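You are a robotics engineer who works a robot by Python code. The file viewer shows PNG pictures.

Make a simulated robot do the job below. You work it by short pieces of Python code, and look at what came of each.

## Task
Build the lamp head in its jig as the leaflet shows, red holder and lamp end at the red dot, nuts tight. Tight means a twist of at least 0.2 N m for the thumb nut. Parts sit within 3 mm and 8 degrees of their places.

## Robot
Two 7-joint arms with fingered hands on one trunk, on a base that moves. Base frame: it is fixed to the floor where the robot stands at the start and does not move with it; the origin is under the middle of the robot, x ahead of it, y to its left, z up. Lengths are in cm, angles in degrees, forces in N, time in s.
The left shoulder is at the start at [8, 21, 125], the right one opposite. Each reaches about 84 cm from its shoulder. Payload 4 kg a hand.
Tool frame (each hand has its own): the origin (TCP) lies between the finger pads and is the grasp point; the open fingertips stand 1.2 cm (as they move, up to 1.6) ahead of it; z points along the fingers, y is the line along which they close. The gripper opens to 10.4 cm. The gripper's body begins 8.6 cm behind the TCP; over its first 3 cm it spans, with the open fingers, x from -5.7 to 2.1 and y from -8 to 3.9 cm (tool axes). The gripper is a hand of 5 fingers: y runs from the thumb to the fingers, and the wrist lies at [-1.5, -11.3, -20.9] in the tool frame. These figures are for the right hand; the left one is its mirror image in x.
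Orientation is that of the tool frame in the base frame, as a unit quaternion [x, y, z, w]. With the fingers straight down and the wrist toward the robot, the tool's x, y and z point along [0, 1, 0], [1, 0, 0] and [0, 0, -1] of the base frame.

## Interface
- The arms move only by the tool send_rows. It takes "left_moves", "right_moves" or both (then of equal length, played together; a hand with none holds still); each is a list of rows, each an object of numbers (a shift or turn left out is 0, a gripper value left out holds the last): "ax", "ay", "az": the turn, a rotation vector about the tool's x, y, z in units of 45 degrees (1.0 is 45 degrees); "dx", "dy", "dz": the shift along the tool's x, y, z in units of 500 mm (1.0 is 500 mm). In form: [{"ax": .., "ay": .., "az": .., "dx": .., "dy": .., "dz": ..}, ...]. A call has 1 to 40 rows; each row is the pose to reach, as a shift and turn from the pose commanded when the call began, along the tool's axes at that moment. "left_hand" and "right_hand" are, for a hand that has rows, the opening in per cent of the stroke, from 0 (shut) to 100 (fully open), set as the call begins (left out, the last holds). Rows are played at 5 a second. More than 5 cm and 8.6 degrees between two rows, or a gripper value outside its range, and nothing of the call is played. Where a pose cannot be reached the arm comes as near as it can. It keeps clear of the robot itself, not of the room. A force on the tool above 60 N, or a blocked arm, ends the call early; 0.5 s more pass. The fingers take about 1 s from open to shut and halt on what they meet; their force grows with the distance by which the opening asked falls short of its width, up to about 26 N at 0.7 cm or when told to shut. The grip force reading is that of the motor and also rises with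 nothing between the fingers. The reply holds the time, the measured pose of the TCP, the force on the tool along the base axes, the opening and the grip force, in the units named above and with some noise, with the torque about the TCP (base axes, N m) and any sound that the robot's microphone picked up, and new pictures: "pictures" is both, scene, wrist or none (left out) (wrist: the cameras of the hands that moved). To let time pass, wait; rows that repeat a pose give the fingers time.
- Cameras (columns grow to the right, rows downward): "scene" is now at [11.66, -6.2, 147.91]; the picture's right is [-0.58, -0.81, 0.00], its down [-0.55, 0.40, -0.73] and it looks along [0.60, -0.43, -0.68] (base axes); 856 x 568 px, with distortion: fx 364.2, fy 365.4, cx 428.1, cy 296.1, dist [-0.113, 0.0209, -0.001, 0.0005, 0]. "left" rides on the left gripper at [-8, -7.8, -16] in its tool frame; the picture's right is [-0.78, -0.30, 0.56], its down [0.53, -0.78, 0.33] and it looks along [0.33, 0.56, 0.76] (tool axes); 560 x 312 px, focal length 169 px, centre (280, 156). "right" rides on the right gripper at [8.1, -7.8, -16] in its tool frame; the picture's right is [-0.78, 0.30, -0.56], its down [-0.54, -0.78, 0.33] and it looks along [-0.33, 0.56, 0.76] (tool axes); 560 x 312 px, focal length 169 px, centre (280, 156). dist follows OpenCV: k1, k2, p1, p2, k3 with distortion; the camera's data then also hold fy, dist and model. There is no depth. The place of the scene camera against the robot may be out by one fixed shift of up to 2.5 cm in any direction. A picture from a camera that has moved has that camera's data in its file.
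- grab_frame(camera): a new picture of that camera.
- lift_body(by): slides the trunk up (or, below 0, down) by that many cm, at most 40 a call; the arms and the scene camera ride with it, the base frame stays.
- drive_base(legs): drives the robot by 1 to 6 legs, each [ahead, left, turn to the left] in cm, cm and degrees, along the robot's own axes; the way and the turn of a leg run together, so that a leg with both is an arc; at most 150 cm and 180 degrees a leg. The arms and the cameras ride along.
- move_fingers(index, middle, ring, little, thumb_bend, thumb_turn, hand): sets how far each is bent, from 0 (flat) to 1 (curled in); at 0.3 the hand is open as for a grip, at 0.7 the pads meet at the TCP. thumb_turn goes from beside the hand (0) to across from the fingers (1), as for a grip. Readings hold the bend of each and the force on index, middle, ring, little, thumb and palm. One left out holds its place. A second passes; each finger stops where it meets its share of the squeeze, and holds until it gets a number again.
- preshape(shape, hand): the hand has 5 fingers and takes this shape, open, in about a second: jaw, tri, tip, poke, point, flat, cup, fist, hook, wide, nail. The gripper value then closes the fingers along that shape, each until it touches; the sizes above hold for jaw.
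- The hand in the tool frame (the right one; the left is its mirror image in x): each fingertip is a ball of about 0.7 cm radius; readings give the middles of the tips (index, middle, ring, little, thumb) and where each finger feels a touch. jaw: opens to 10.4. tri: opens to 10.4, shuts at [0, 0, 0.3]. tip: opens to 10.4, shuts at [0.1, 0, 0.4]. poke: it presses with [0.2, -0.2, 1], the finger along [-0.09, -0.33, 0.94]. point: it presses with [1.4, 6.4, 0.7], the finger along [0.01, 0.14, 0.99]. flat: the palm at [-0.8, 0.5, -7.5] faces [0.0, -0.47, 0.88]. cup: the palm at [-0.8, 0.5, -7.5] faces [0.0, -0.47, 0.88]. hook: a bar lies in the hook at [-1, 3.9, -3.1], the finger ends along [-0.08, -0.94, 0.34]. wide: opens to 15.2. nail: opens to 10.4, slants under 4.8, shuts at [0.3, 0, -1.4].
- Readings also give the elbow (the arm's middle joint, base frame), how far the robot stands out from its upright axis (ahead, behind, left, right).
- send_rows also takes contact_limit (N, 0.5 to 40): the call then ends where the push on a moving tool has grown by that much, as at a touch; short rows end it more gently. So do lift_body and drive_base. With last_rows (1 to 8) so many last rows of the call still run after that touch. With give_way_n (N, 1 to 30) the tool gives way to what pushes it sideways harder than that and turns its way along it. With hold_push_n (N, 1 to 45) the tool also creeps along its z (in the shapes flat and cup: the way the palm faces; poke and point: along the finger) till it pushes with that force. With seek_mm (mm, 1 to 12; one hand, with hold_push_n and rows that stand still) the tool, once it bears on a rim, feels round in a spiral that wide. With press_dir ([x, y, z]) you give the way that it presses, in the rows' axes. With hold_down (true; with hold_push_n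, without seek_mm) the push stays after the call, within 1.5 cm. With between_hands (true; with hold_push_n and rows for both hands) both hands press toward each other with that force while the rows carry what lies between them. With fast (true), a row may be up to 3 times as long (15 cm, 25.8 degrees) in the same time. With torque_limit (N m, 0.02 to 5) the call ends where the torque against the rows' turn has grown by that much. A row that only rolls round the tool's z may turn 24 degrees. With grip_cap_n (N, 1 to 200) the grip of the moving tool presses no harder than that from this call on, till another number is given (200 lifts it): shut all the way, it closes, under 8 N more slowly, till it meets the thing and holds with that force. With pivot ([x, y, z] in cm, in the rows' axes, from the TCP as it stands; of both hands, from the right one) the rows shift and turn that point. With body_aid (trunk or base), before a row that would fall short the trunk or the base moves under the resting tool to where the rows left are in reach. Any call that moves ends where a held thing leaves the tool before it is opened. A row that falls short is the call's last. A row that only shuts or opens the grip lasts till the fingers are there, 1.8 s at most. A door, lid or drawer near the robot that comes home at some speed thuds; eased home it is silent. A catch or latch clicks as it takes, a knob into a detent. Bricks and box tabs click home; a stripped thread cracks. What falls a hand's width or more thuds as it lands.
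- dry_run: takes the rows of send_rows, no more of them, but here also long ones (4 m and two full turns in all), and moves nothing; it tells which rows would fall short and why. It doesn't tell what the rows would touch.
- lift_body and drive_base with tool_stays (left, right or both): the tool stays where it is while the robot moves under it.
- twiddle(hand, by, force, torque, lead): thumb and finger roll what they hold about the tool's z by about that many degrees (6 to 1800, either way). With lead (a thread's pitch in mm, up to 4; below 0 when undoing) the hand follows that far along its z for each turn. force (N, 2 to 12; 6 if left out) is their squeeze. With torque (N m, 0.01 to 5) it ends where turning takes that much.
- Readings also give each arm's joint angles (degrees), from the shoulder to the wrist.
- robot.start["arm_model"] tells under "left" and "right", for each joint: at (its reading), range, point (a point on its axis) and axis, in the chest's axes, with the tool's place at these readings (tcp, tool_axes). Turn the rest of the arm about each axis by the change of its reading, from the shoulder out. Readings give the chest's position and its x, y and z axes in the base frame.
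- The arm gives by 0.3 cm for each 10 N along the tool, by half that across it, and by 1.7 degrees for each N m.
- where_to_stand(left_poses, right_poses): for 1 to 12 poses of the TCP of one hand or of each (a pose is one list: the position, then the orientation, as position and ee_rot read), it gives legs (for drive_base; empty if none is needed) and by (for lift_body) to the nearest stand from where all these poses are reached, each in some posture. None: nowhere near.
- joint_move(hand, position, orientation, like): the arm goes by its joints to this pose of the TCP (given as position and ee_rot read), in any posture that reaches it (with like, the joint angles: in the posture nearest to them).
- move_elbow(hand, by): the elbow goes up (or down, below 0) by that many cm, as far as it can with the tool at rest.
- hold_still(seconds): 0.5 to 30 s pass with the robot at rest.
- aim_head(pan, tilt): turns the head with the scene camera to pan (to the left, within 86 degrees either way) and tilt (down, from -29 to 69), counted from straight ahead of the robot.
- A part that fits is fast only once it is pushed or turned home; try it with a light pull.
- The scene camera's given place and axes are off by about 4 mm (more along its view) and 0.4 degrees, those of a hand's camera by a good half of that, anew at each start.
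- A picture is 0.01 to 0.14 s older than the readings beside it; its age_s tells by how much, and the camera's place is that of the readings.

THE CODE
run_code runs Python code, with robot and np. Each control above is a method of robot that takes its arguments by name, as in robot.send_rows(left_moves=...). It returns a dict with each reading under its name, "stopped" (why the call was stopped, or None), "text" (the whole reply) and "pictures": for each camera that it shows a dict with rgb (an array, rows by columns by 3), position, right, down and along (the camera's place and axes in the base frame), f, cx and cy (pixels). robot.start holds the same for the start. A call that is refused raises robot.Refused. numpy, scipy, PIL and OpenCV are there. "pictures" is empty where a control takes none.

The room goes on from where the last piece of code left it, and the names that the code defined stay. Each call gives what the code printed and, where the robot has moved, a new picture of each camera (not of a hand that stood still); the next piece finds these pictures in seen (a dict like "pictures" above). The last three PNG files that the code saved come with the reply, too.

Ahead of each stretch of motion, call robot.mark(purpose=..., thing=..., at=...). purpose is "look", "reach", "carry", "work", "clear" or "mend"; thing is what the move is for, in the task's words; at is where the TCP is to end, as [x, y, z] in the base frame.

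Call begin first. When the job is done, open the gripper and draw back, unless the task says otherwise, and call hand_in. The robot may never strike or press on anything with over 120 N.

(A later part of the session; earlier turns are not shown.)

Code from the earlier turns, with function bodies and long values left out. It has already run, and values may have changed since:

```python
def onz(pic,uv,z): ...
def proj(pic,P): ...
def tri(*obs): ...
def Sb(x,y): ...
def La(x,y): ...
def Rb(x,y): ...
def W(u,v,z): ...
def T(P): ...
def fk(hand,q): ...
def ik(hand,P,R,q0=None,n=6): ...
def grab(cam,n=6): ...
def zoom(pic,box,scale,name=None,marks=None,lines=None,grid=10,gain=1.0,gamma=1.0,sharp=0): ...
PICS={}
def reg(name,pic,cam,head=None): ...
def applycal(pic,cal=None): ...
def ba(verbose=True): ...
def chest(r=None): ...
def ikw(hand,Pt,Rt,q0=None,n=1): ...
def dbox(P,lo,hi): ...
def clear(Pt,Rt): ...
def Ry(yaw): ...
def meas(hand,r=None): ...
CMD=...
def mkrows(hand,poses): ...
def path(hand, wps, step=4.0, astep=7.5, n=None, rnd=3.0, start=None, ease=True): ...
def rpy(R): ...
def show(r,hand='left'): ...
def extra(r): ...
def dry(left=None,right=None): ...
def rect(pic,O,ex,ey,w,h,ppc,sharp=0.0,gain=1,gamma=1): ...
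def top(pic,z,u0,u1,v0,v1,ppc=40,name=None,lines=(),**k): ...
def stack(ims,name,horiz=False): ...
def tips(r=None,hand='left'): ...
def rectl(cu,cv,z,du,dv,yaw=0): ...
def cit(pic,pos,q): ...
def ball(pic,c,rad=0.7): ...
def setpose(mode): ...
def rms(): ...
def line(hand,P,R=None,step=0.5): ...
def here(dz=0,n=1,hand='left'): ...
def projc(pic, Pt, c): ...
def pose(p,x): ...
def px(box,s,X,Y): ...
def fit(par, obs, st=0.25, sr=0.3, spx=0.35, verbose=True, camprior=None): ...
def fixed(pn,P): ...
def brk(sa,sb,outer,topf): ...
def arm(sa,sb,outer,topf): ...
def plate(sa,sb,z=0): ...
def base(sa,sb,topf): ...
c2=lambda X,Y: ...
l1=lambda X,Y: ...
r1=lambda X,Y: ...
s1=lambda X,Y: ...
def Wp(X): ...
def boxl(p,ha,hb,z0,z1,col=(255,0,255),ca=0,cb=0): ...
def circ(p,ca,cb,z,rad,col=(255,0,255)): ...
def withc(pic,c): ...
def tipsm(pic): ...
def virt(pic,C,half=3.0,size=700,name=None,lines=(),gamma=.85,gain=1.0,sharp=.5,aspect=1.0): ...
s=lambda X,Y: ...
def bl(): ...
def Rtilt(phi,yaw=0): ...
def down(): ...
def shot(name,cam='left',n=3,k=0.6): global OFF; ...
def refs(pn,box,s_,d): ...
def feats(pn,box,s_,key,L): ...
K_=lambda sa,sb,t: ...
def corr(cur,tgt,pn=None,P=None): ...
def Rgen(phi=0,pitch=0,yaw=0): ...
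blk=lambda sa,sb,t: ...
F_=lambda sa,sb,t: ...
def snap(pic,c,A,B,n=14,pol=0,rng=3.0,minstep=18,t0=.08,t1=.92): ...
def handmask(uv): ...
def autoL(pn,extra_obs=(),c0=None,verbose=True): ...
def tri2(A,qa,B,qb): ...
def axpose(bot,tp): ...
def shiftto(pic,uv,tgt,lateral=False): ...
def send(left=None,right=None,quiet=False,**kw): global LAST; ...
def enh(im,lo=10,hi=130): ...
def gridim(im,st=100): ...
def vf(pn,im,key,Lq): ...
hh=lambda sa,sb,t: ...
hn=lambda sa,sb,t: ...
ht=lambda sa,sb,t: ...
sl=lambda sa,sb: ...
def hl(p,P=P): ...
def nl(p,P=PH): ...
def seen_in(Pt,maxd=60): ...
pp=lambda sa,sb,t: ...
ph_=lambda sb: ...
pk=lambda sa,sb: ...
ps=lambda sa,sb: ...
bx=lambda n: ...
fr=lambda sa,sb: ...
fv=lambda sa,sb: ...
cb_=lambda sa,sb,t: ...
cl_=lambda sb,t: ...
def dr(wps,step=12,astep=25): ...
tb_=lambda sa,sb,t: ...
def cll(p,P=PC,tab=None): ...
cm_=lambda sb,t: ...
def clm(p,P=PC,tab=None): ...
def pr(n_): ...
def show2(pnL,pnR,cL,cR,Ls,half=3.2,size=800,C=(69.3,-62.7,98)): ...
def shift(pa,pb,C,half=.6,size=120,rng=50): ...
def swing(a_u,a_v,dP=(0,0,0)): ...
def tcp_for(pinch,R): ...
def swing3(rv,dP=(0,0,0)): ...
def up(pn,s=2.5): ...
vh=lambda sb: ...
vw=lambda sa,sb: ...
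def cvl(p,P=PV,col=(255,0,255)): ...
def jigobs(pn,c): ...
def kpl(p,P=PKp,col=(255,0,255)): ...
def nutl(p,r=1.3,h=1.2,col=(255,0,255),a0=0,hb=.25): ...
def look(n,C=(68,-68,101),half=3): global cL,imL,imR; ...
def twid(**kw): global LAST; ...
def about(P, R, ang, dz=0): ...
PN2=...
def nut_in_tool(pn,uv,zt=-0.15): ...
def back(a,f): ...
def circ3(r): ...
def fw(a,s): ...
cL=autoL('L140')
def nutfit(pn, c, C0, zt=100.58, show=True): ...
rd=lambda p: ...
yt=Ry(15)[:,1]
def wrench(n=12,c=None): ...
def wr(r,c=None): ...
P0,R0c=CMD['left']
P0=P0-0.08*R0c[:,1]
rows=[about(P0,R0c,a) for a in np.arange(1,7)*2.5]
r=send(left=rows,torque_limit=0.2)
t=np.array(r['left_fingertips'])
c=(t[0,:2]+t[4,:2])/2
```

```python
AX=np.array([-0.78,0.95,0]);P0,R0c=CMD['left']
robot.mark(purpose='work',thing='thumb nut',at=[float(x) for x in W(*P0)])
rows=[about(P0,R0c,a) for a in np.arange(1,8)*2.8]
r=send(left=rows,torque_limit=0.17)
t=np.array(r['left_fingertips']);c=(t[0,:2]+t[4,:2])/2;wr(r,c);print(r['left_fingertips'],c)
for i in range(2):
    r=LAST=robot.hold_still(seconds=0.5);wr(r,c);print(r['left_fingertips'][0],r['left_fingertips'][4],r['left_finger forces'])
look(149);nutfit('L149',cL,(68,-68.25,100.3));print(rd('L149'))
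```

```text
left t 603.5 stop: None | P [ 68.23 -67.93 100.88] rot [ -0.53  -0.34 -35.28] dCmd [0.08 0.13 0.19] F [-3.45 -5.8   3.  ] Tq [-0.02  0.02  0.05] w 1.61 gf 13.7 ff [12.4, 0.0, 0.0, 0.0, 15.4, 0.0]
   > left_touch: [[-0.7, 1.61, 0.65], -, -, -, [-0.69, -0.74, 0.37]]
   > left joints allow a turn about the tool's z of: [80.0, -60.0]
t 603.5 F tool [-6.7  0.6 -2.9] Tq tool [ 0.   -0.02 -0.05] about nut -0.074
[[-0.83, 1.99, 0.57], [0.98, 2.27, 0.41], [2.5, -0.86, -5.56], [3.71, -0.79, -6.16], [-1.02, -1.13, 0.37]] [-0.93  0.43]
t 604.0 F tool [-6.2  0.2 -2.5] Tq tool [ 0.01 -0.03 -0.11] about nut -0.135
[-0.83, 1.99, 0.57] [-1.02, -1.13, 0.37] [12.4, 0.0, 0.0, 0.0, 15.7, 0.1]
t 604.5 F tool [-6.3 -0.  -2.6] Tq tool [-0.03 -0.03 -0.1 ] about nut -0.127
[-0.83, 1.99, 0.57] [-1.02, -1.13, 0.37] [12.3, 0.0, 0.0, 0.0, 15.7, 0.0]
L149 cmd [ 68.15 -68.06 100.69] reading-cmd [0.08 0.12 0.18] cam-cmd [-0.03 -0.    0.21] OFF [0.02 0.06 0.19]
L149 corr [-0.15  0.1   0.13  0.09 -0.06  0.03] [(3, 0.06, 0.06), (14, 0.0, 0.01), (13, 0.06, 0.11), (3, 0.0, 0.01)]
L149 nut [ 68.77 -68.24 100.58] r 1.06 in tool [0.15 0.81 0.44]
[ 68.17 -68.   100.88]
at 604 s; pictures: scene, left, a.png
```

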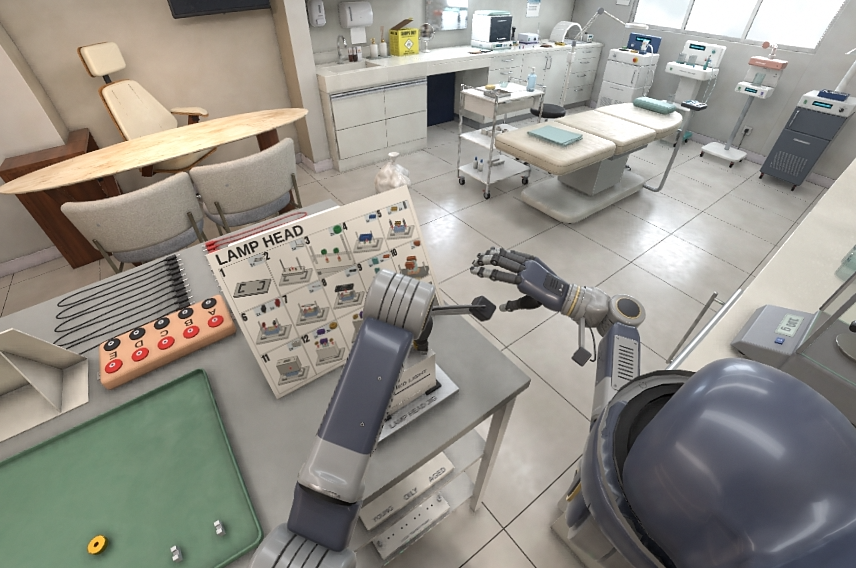

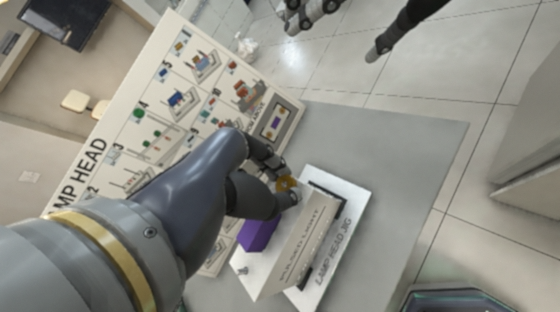

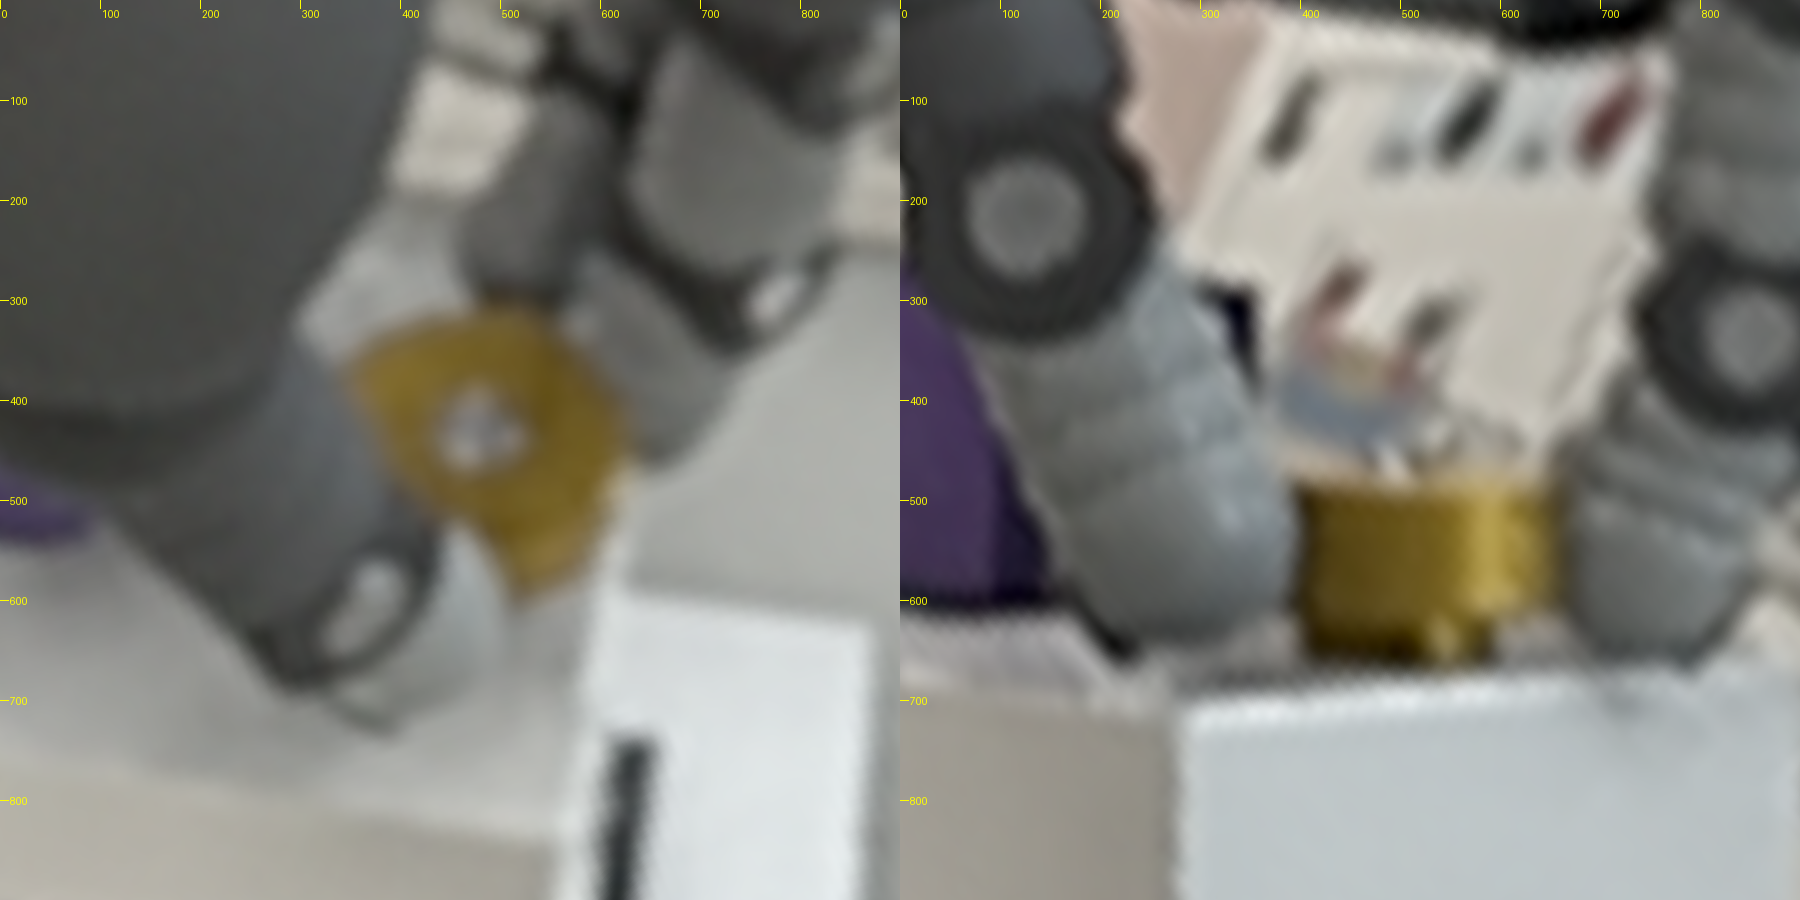

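```python
AX=np.array([-0.83,1.9,0]);P0,R0c=CMD['left']
tg=np.array([67.76,-68.27,100.62])
robot.mark(purpose='mend',thing='thumb nut',at=[float(x) for x in W(*tg)])
r=send(left=[about(P0-0.2*R0c[:,0],R0c,-5),about(P0-0.35*R0c[:,0],R0c,-10)]);wr(r)
P1,R1=CMD['left'];print(P1)
r=send(left=here(0,1)+path('left',[(tg,Ry(12))],step=1,astep=8),left_hand=33)
wr(r);print(r['left_fingertips'])
look(150);nutfit('L150',cL,(68,-68.25,100.3));print(rd('L150'))
for C in [(65.2,-69.4,99.3),(65.2,-69.4,91.2),(70.9,-69.4,91.2),(65.2,-56,99.3)]: print(C,shift('R133','R150',C,half=1.0))
```

```text
left t 605.2 stop: None | P [ 67.84 -68.19 100.83] rot [ -0.62  -0.27 -25.38] dCmd [0.18 0.37 0.14] F [-2.12 -1.19  1.2 ] Tq [-0.01 -0.05  0.06] w 1.58 gf 12.3 ff [11.8, 0.0, 0.1, 0.0, 12.8, 0.0]
   > left_touch: [[-0.58, 1.73, 0.73], -, -, -, [-0.47, -0.62, 0.33]]
   > left joints allow a turn about the tool's z of: [90.0, -50.0]
t 605.2 F tool [-2.  -1.4 -1.2] Tq tool [-0.05  0.01 -0.06] about nut -0.059
[ 67.66 -68.57 100.69]
left t 608.2 stop: None | P [ 68.03 -67.87 100.63] rot [-0.19  0.13 11.26] dCmd [0.27 0.4  0.01] F [-0.22  0.03  0.  ] Tq [ 0.01 -0.02  0.01] w 3.43 gf 0.0 ff [0.0, 0.3, 0.1, 0.0, 0.0, 0.0]
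   > left_touch: [-, [1.32, 2.26, 1.15], -, -, -]
   > left joints allow a turn about the tool's z of: [130.0, -20.0]
t 608.2 F tool [ 0.1 -0.2  0. ] Tq tool [-0.02  0.   -0.01] about nut -0.01
[[-0.94, 2.41, 0.53], [0.82, 2.37, 0.37], [2.5, -0.86, -5.56], [3.71, -0.79, -6.16], [-0.11, -2.49, 0.32]]
L150 cmd [ 67.76 -68.27 100.62] reading-cmd [0.27 0.4  0.01] cam-cmd [0.18 0.32 0.14] OFF [0.22 0.36 0.07]
L150 corr [ 0.05  0.18  0.16  0.15 -0.1   0.08] [(4, 0.04, 0.05), (14, -0.01, 0.01), (6, 0.01, 0.06)]
L150 nut [ 68.25 -67.95 100.58] r 1.22 in tool [-0.25  0.17  0.27]
[ 67.98 -67.91 100.69]
(65.2, -69.4, 99.3) (np.float64(0.08), np.float64(0.03), 0.769)
(65.2, -69.4, 91.2) (np.float64(0.02), np.float64(-0.02), 0.97)
(70.9, -69.4, 91.2) (np.float64(0.0), np.float64(0.0), 0.926)
(65.2, -56, 99.3) (np.float64(0.0), np.float64(0.0), 0.995)
at 608 s; pictures: scene, left, a.png
```

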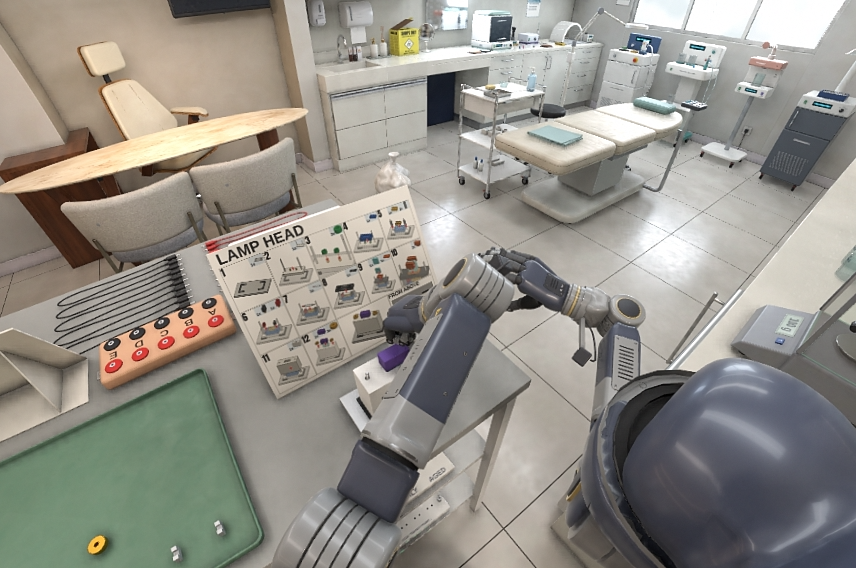

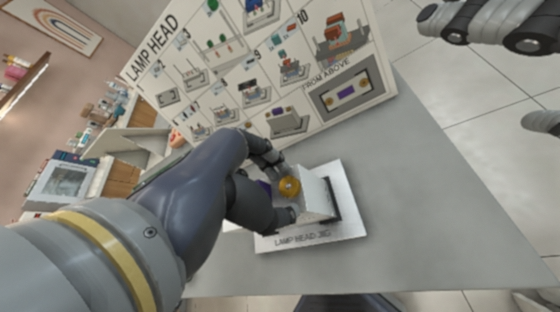

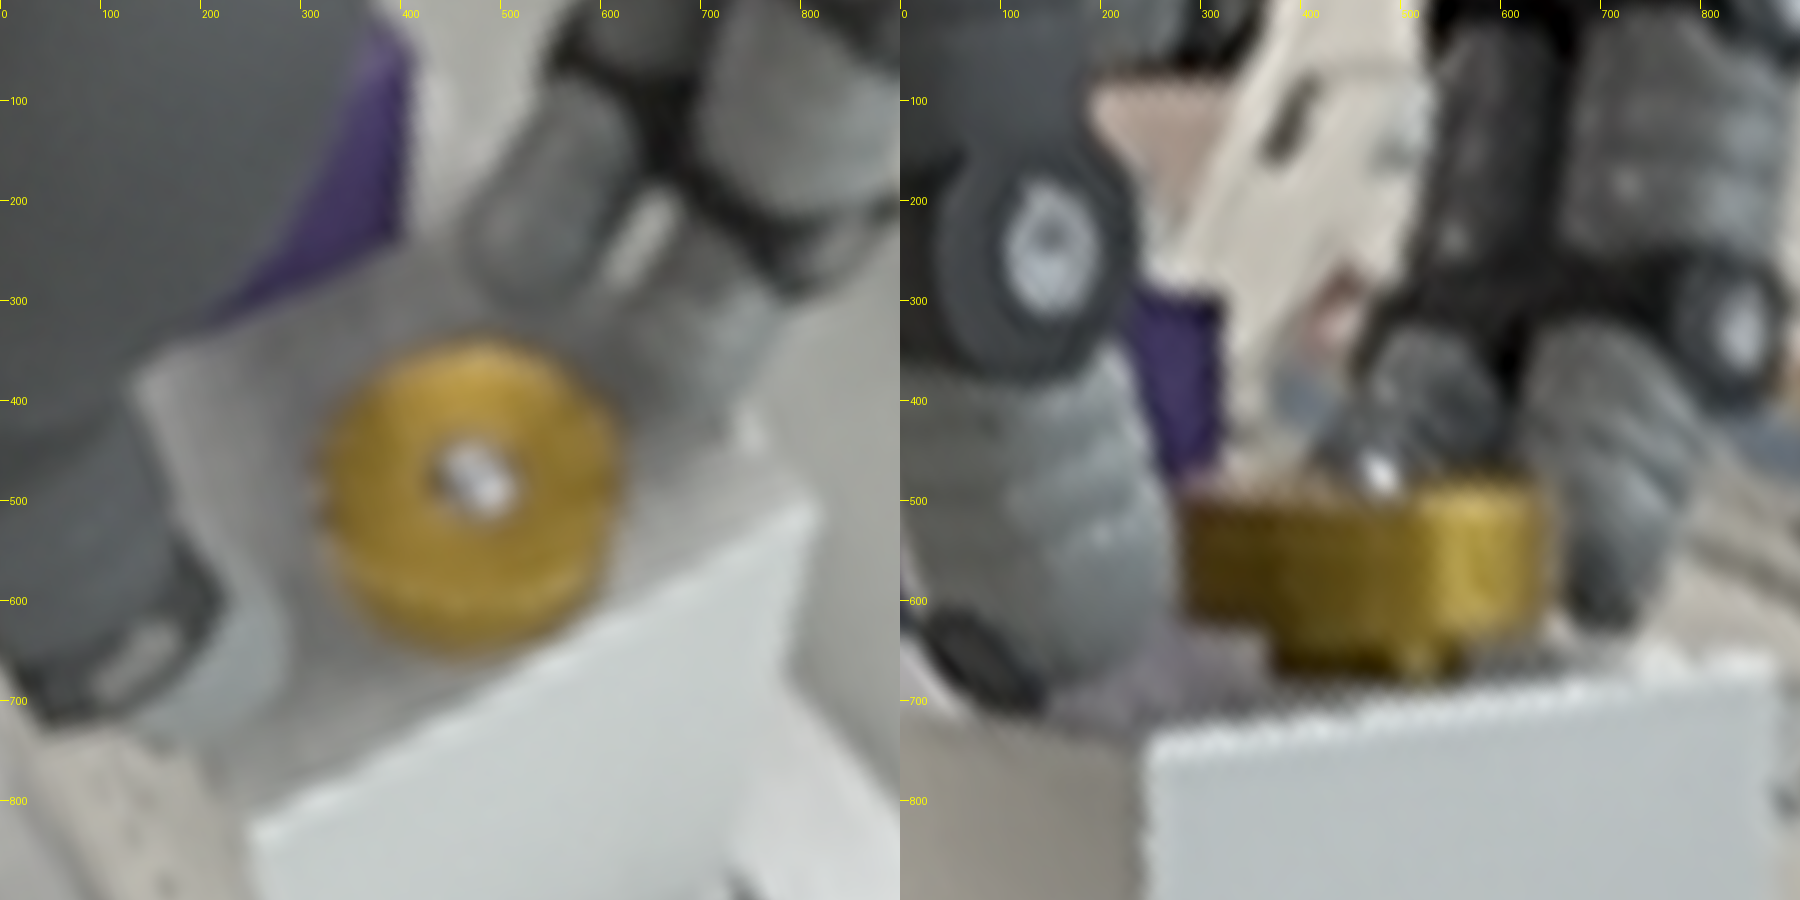

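```python
robot.mark(purpose='work',thing='thumb nut',at=[float(x) for x in W(*CMD['left'][0])])
r=send(left=here(0.05,4),left_hand=9,grip_cap_n=24)
t=np.array(r['left_fingertips']);c=(t[0,:2]+t[4,:2])/2;wr(r,c);print(r['left_fingertips'],c)
look(151);nutfit('L151',cL,(68,-68.25,100.3));print(rd('L151'))
```

```text
left t 609.9 stop: None | P [ 68.06 -67.88 100.73] rot [-0.44  0.17 11.42] dCmd [0.3  0.39 0.06] F [-2.45  0.61  1.1 ] Tq [-0.03 -0.05  0.04] w 1.39 gf 17.6 ff [12.6, 4.5, 0.1, 0.1, 13.8, 0.0]
   > left_mean force: [-1.87, 1.45, 0.75]
   > left_touch: [[-0.85, 1.51, 0.43], [0.36, 0.51, 0.01], -, -, [-0.08, -0.87, 0.25]]
   > right_mean force: [-0.05, -0.11, 0.25]
   > left joints allow a turn about the tool's z of: [130.0, -20.0]
t 609.9 F tool [ 1.2 -2.1 -0.8] Tq tool [-0.05 -0.04 -0.04] about nut -0.046
[[-0.88, 1.79, 0.37], [0.88, 0.59, -0.01], [2.54, -0.61, -6.36], [3.73, -0.66, -6.99], [-0.04, -1.33, 0.22]] [-0.46  0.23]
L151 cmd [ 67.76 -68.27 100.67] reading-cmd [0.3  0.39 0.06] cam-cmd [0.19 0.21 0.09] OFF [0.24 0.3  0.08]
L151 corr [ 0.    0.2   0.18  0.16 -0.09  0.19] [(4, 0.07, 0.1), (14, 0.0, 0.01), (6, 0.02, 0.05)]
L151 nut [ 68.44 -68.05 100.58] r 1.11 in tool [-0.36  0.37  0.35]
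[ 68.   -67.97 100.75]
at 610 s; pictures: scene, left, a.png
```

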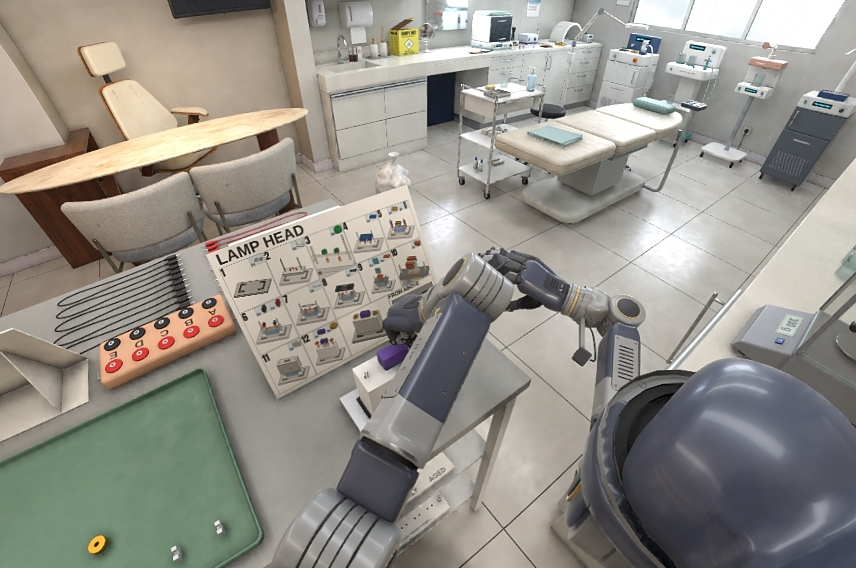

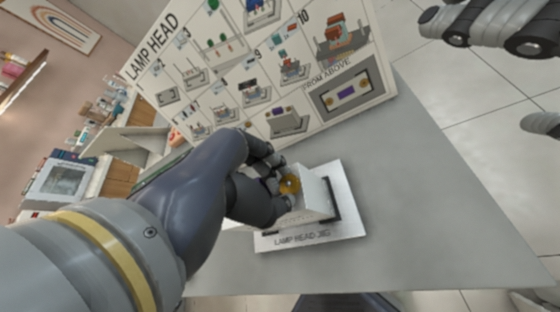

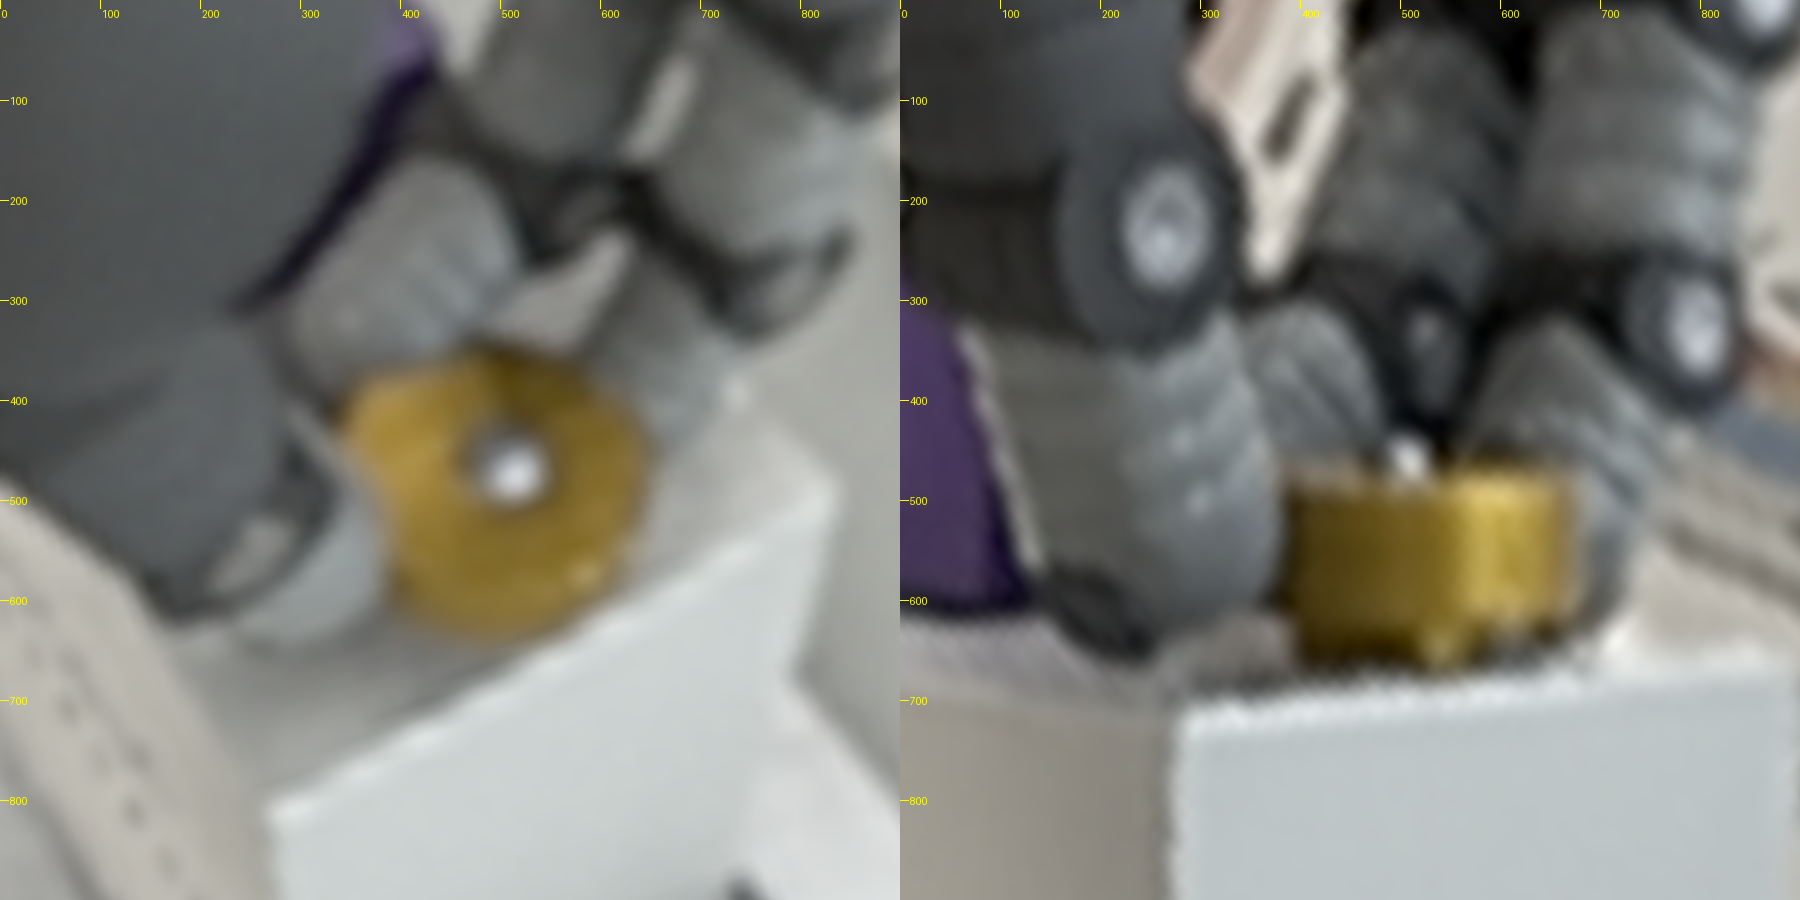

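```python
def rep(r):
    t=np.array(r['left_fingertips']);c=(t[0,:2]+t[4,:2])/2;o=wr(r,c);print('   idx',t[0],'thumb',t[4],'mid',t[1],'ff',r['left_finger forces'],'bend',r['left_bend'],r.get('stopped'),[l for l in r['text'].split('\n') if 'sound' in l or 'heard' in l]);return o
print(LAST['left_bend'])
robot.mark(purpose='work',thing='thumb nut',at=[float(x) for x in W(*CMD['left'][0])])
r=LAST=robot.move_fingers(hand='left',index=0.85,middle=0.5);rep(r)
AX=np.array([-0.8,1.0,0]);P0,R0c=CMD['left']
r=send(left=[about(P0-min(1,i/2)*(0.3*R0c[:,1]+0.05*R0c[:,0]),R0c,2.5*i) for i in range(1,5)],quiet=True);rep(r)
look(152);nutfit('L152',cL,(68,-68.25,100.3));print(rd('L152'))
```

```text
[0.6, 0.72, 1.0, 1.0, 0.64, 1.0]
t 611.5 F tool [-0.2 -1.8 -1.7] Tq tool [-0.12 -0.02  0.06] about nut 0.053
   idx [-0.77  2.25  0.65] thumb [-0.06 -0.97  0.09] mid [0.71 3.39 0.2 ] ff [10.8, 0.0, 0.0, 0.0, 9.1, 0.1] bend [0.56, 0.51, 1.0, 1.0, 0.65, 1.0] None []
t 612.7 F tool [-0.3 -0.7 -3.3] Tq tool [-0.19 -0.03 -0.01] about nut -0.013
   idx [-0.57  2.36  0.68] thumb [-0.2  -1.    0.14] mid [0.71 3.39 0.2 ] ff [10.2, 0.0, 0.1, 0.0, 8.7, 0.0] bend [0.54, 0.5, 1.0, 1.0, 0.62, 1.0] None []
L152 cmd [ 67.59 -68.19 100.67] reading-cmd [0.39 0.42 0.22] cam-cmd [0.3  0.37 0.23] OFF [0.35 0.39 0.23]
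L152 corr [-0.08  0.05  0.14  0.08 -0.04  0.3 ] [(3, 0.09, 0.09), (14, -0.0, 0.08), (11, 0.0, 0.1)]
L152 nut [ 68.72 -67.93 100.58] r 1.21 in tool [-0.2   0.85  0.47]
[ 67.94 -67.8  100.9 ]
at 613 s; pictures: scene, left, a.png
```

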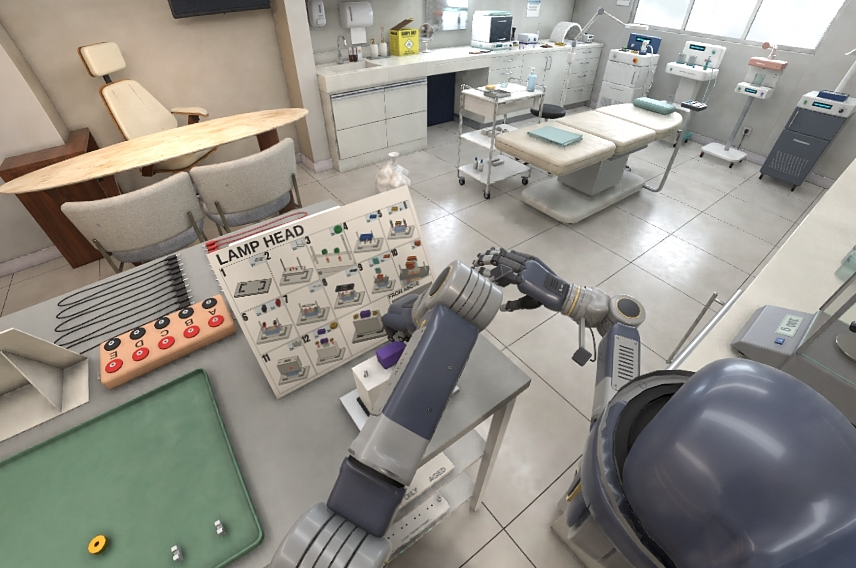

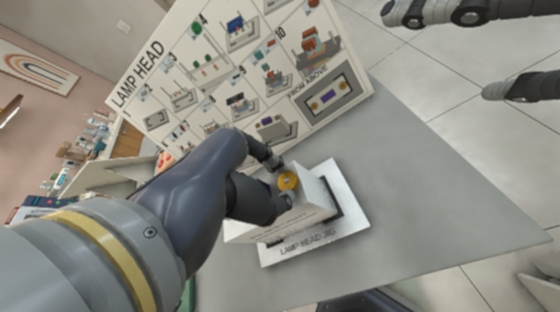

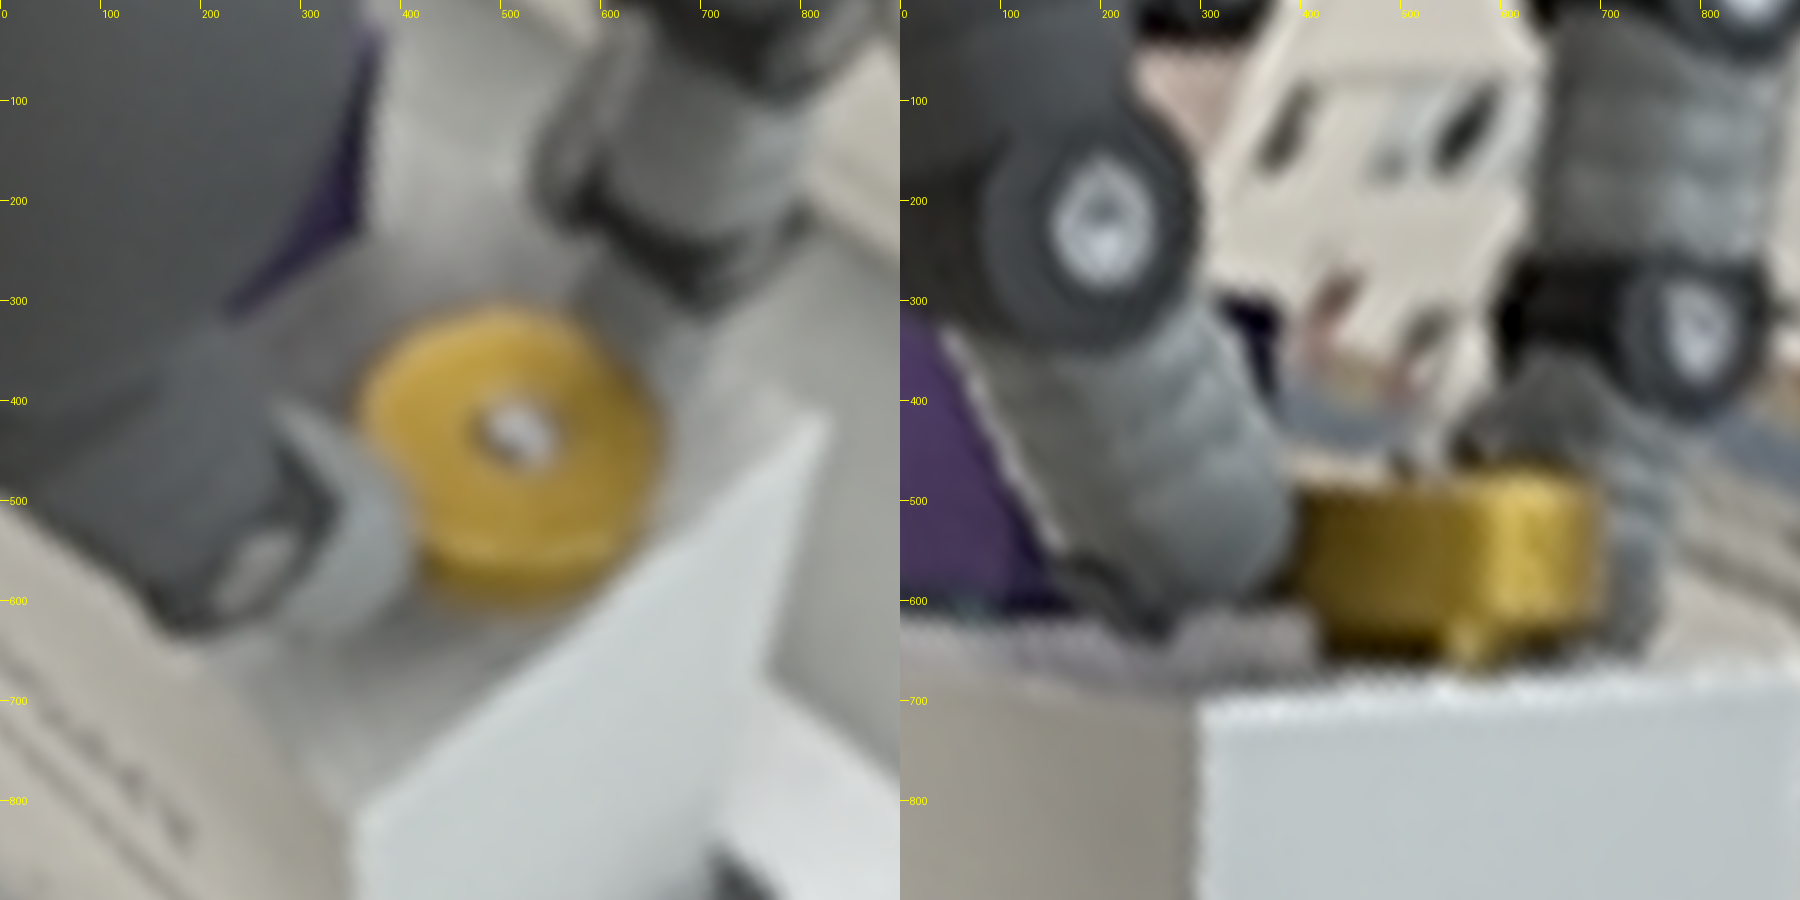

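```python
OFF=np.array([0.27,0.38,0.07])
tg=np.array([68.2,-62.5,101.2])-OFF
robot.mark(purpose='mend',thing='purple cap',at=[float(x) for x in W(*(tg+OFF))])
P0,R0c=CMD['left']
r=send(left=[(P0+[-.1,0,0],R0c),(P0+[-.15,0,0],R0c),(P0+[-.15,0,0],R0c)],left_hand=48)
P0,R0c=CMD['left']
r=send(left=path('left',[(np.array([67.9,-67.0,101.2]),Ry(0)),(tg,Ry(0))],step=1.6,rnd=1),contact_limit=3)
look(153,(68,-62.6,100.5),3.5)
for C in [(65.2,-69.4,99.3),(65.2,-69.4,91.2),(70.9,-69.4,91.2),(65.2,-56,99.3)]: print(C,shift('R133','R153',C,half=1.0))
print(tips().round(2))
```

```text
left t 614.9 stop: None | P [ 67.83 -67.71 100.82] rot [-0.39 -0.15  1.31] dCmd [0.39 0.48 0.15] F [0.43 0.58 0.6 ] Tq [ 0.   -0.01 -0.01] w 5.04 gf 0.1 ff [0.0, 0.0, 0.0, 0.1, 0.0, 0.0]
   > left joints allow a turn about the tool's z of: [120.0, -30.0]
left t 617.5 stop: None | P [ 68.28 -62.39 101.27] rot [-0.41  0.01 -0.82] dCmd [0.35 0.49 0.14] F [-0.45  0.37  0.8 ] Tq [ 0.02 -0.02 -0.01] w 5.04 gf 0.1 ff [0.1, 0.0, 0.1, 0.0, 0.0, 0.0]
   > left joints allow a turn about the tool's z of: [130.0, -50.0]
L153 cmd [ 67.93 -62.88 101.13] reading-cmd [0.35 0.49 0.14] cam-cmd [0.31 0.28 0.09] OFF [0.33 0.39 0.11]
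L153 corr [-0.06  0.09  0.11  0.1  -0.05  0.02] [(2, 0.08, 0.08), (14, 0.0, 0.0), (13, -0.07, 0.08)]
(65.2, -69.4, 99.3) (np.float64(0.02), np.float64(-0.02), 0.984)
(65.2, -69.4, 91.2) (np.float64(0.02), np.float64(-0.03), 0.967)
(70.9, -69.4, 91.2) (np.float64(0.0), np.float64(0.0), 0.924)
(65.2, -56, 99.3) (np.float64(0.0), np.float64(0.0), 0.991)
[[ 71.49 -63.41 100.91]
 [ 71.45 -61.53 100.75]
 [ 67.63 -59.83 106.89]
 [ 67.53 -58.71 107.44]
 [ 64.98 -62.37 100.94]]
at 617 s; pictures: scene, left, a.png
```

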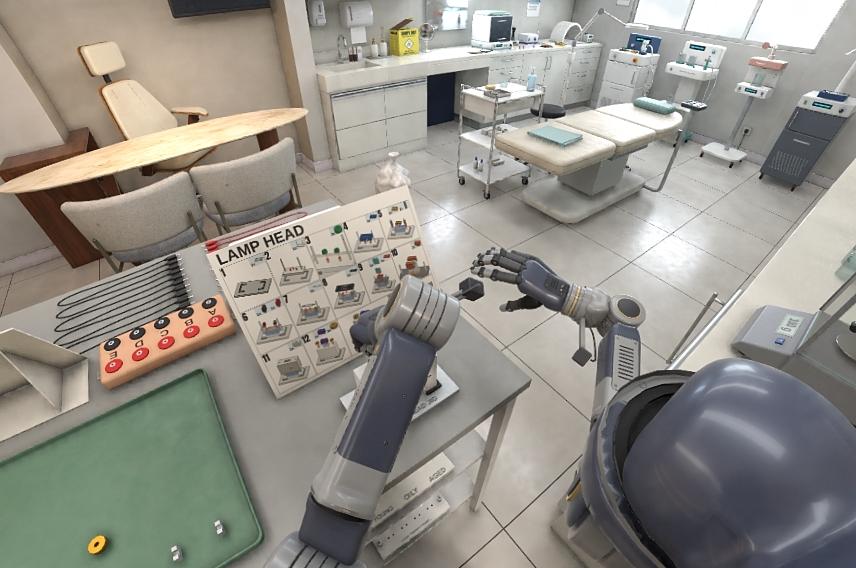

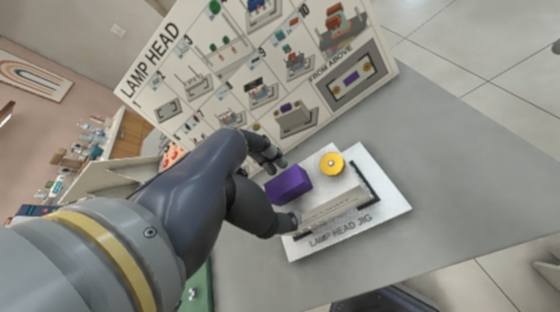

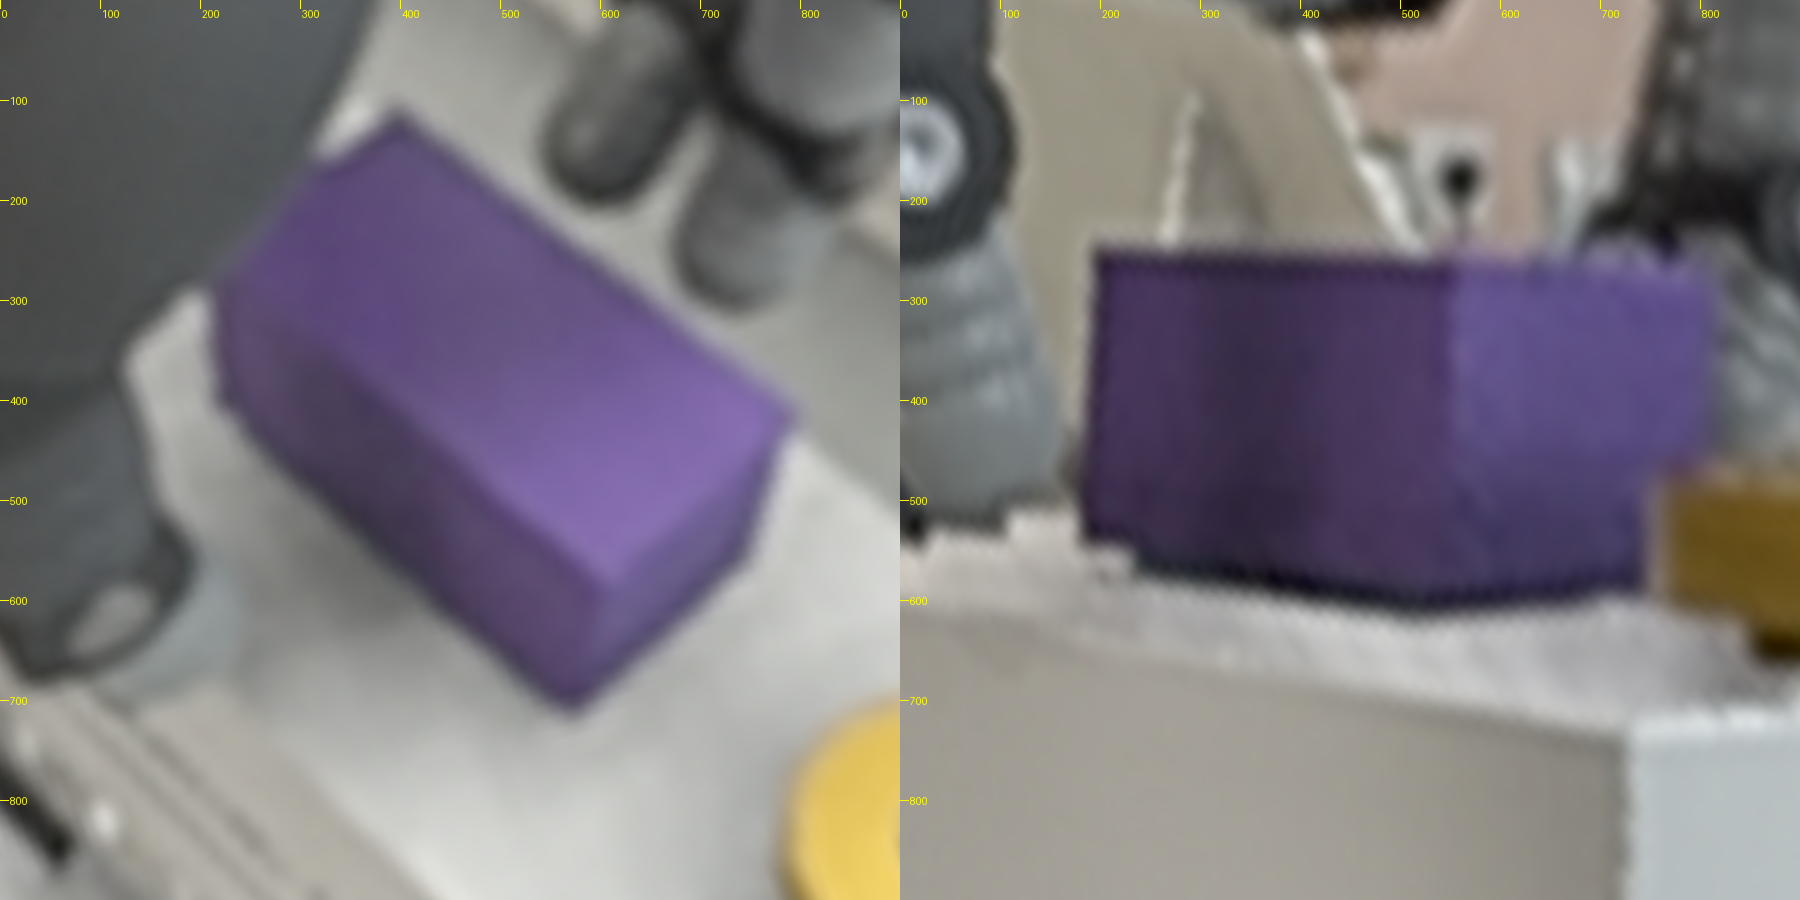

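```python
tg=CMD['left'][0]+[0.15,-0.1,-0.05]
robot.mark(purpose='mend',thing='purple cap',at=[float(x) for x in W(*(tg+OFF))])
r=send(left=[(tg,Ry(0))]*4,left_hand=0,grip_cap_n=7)
look(154,(68,-62.6,100.5),3.5)
Ks=[67.95,-62.58,99.44,0,0,-0.5]
a=gridim(virt(withc(PICS['L154'],cL),(68,-62.6,100.5),half=4.1,size=900,gamma=.7,lines=kpl(Ks,PN2)+cvl(PN2['V'],PN2,(0,255,255))))
b=gridim(virt(withc(PICS['R154'],PN2['@R133']),(68,-62.6,100.5),half=3.5,size=900,gamma=.7,lines=kpl(Ks,PN2)+cvl(PN2['V'],PN2,(0,255,255))))
stack([a,b],'a.png',True);print(r['left_fingertips'])
```

```text
left t 618.7 stop: None | P [ 68.36 -62.65 101.22] rot [-0.41  0.01 -0.82] dCmd [0.28 0.33 0.14] F [ 0.87  0.53 -0.5 ] Tq [ 0.02 -0.02  0.04] w 2.07 gf 1.2 ff [0.5, 1.3, 0.0, 0.1, 1.5, 0.0]
   > left_mean force: [0.05, 0.22, 0.21]
   > left_touch: [[-0.92, 1.25, 0.27], [0.96, 1.19, 0.38], -, -, [-0.01, -1.33, 0.4]]
   > right_mean force: [-0.03, -0.2, 0.01]
   > left joints allow a turn about the tool's z of: [130.0, -50.0]
L154 cmd [ 68.08 -62.98 101.08] reading-cmd [0.28 0.33 0.14] cam-cmd [0.37 0.33 0.17] OFF [0.33 0.33 0.16]
L154 corr [-0.08  0.1   0.15  0.1  -0.05  0.12] [(2, 0.1, 0.1), (14, 0.0, 0.01), (13, -0.04, 0.14)]
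[[-0.87, 1.75, 0.45], [0.86, 1.83, 0.49], [2.51, -0.68, -5.64], [3.62, -0.8, -6.2], [-0.02, -2.02, 0.37]]
at 619 s; pictures: scene, left, a.png
```

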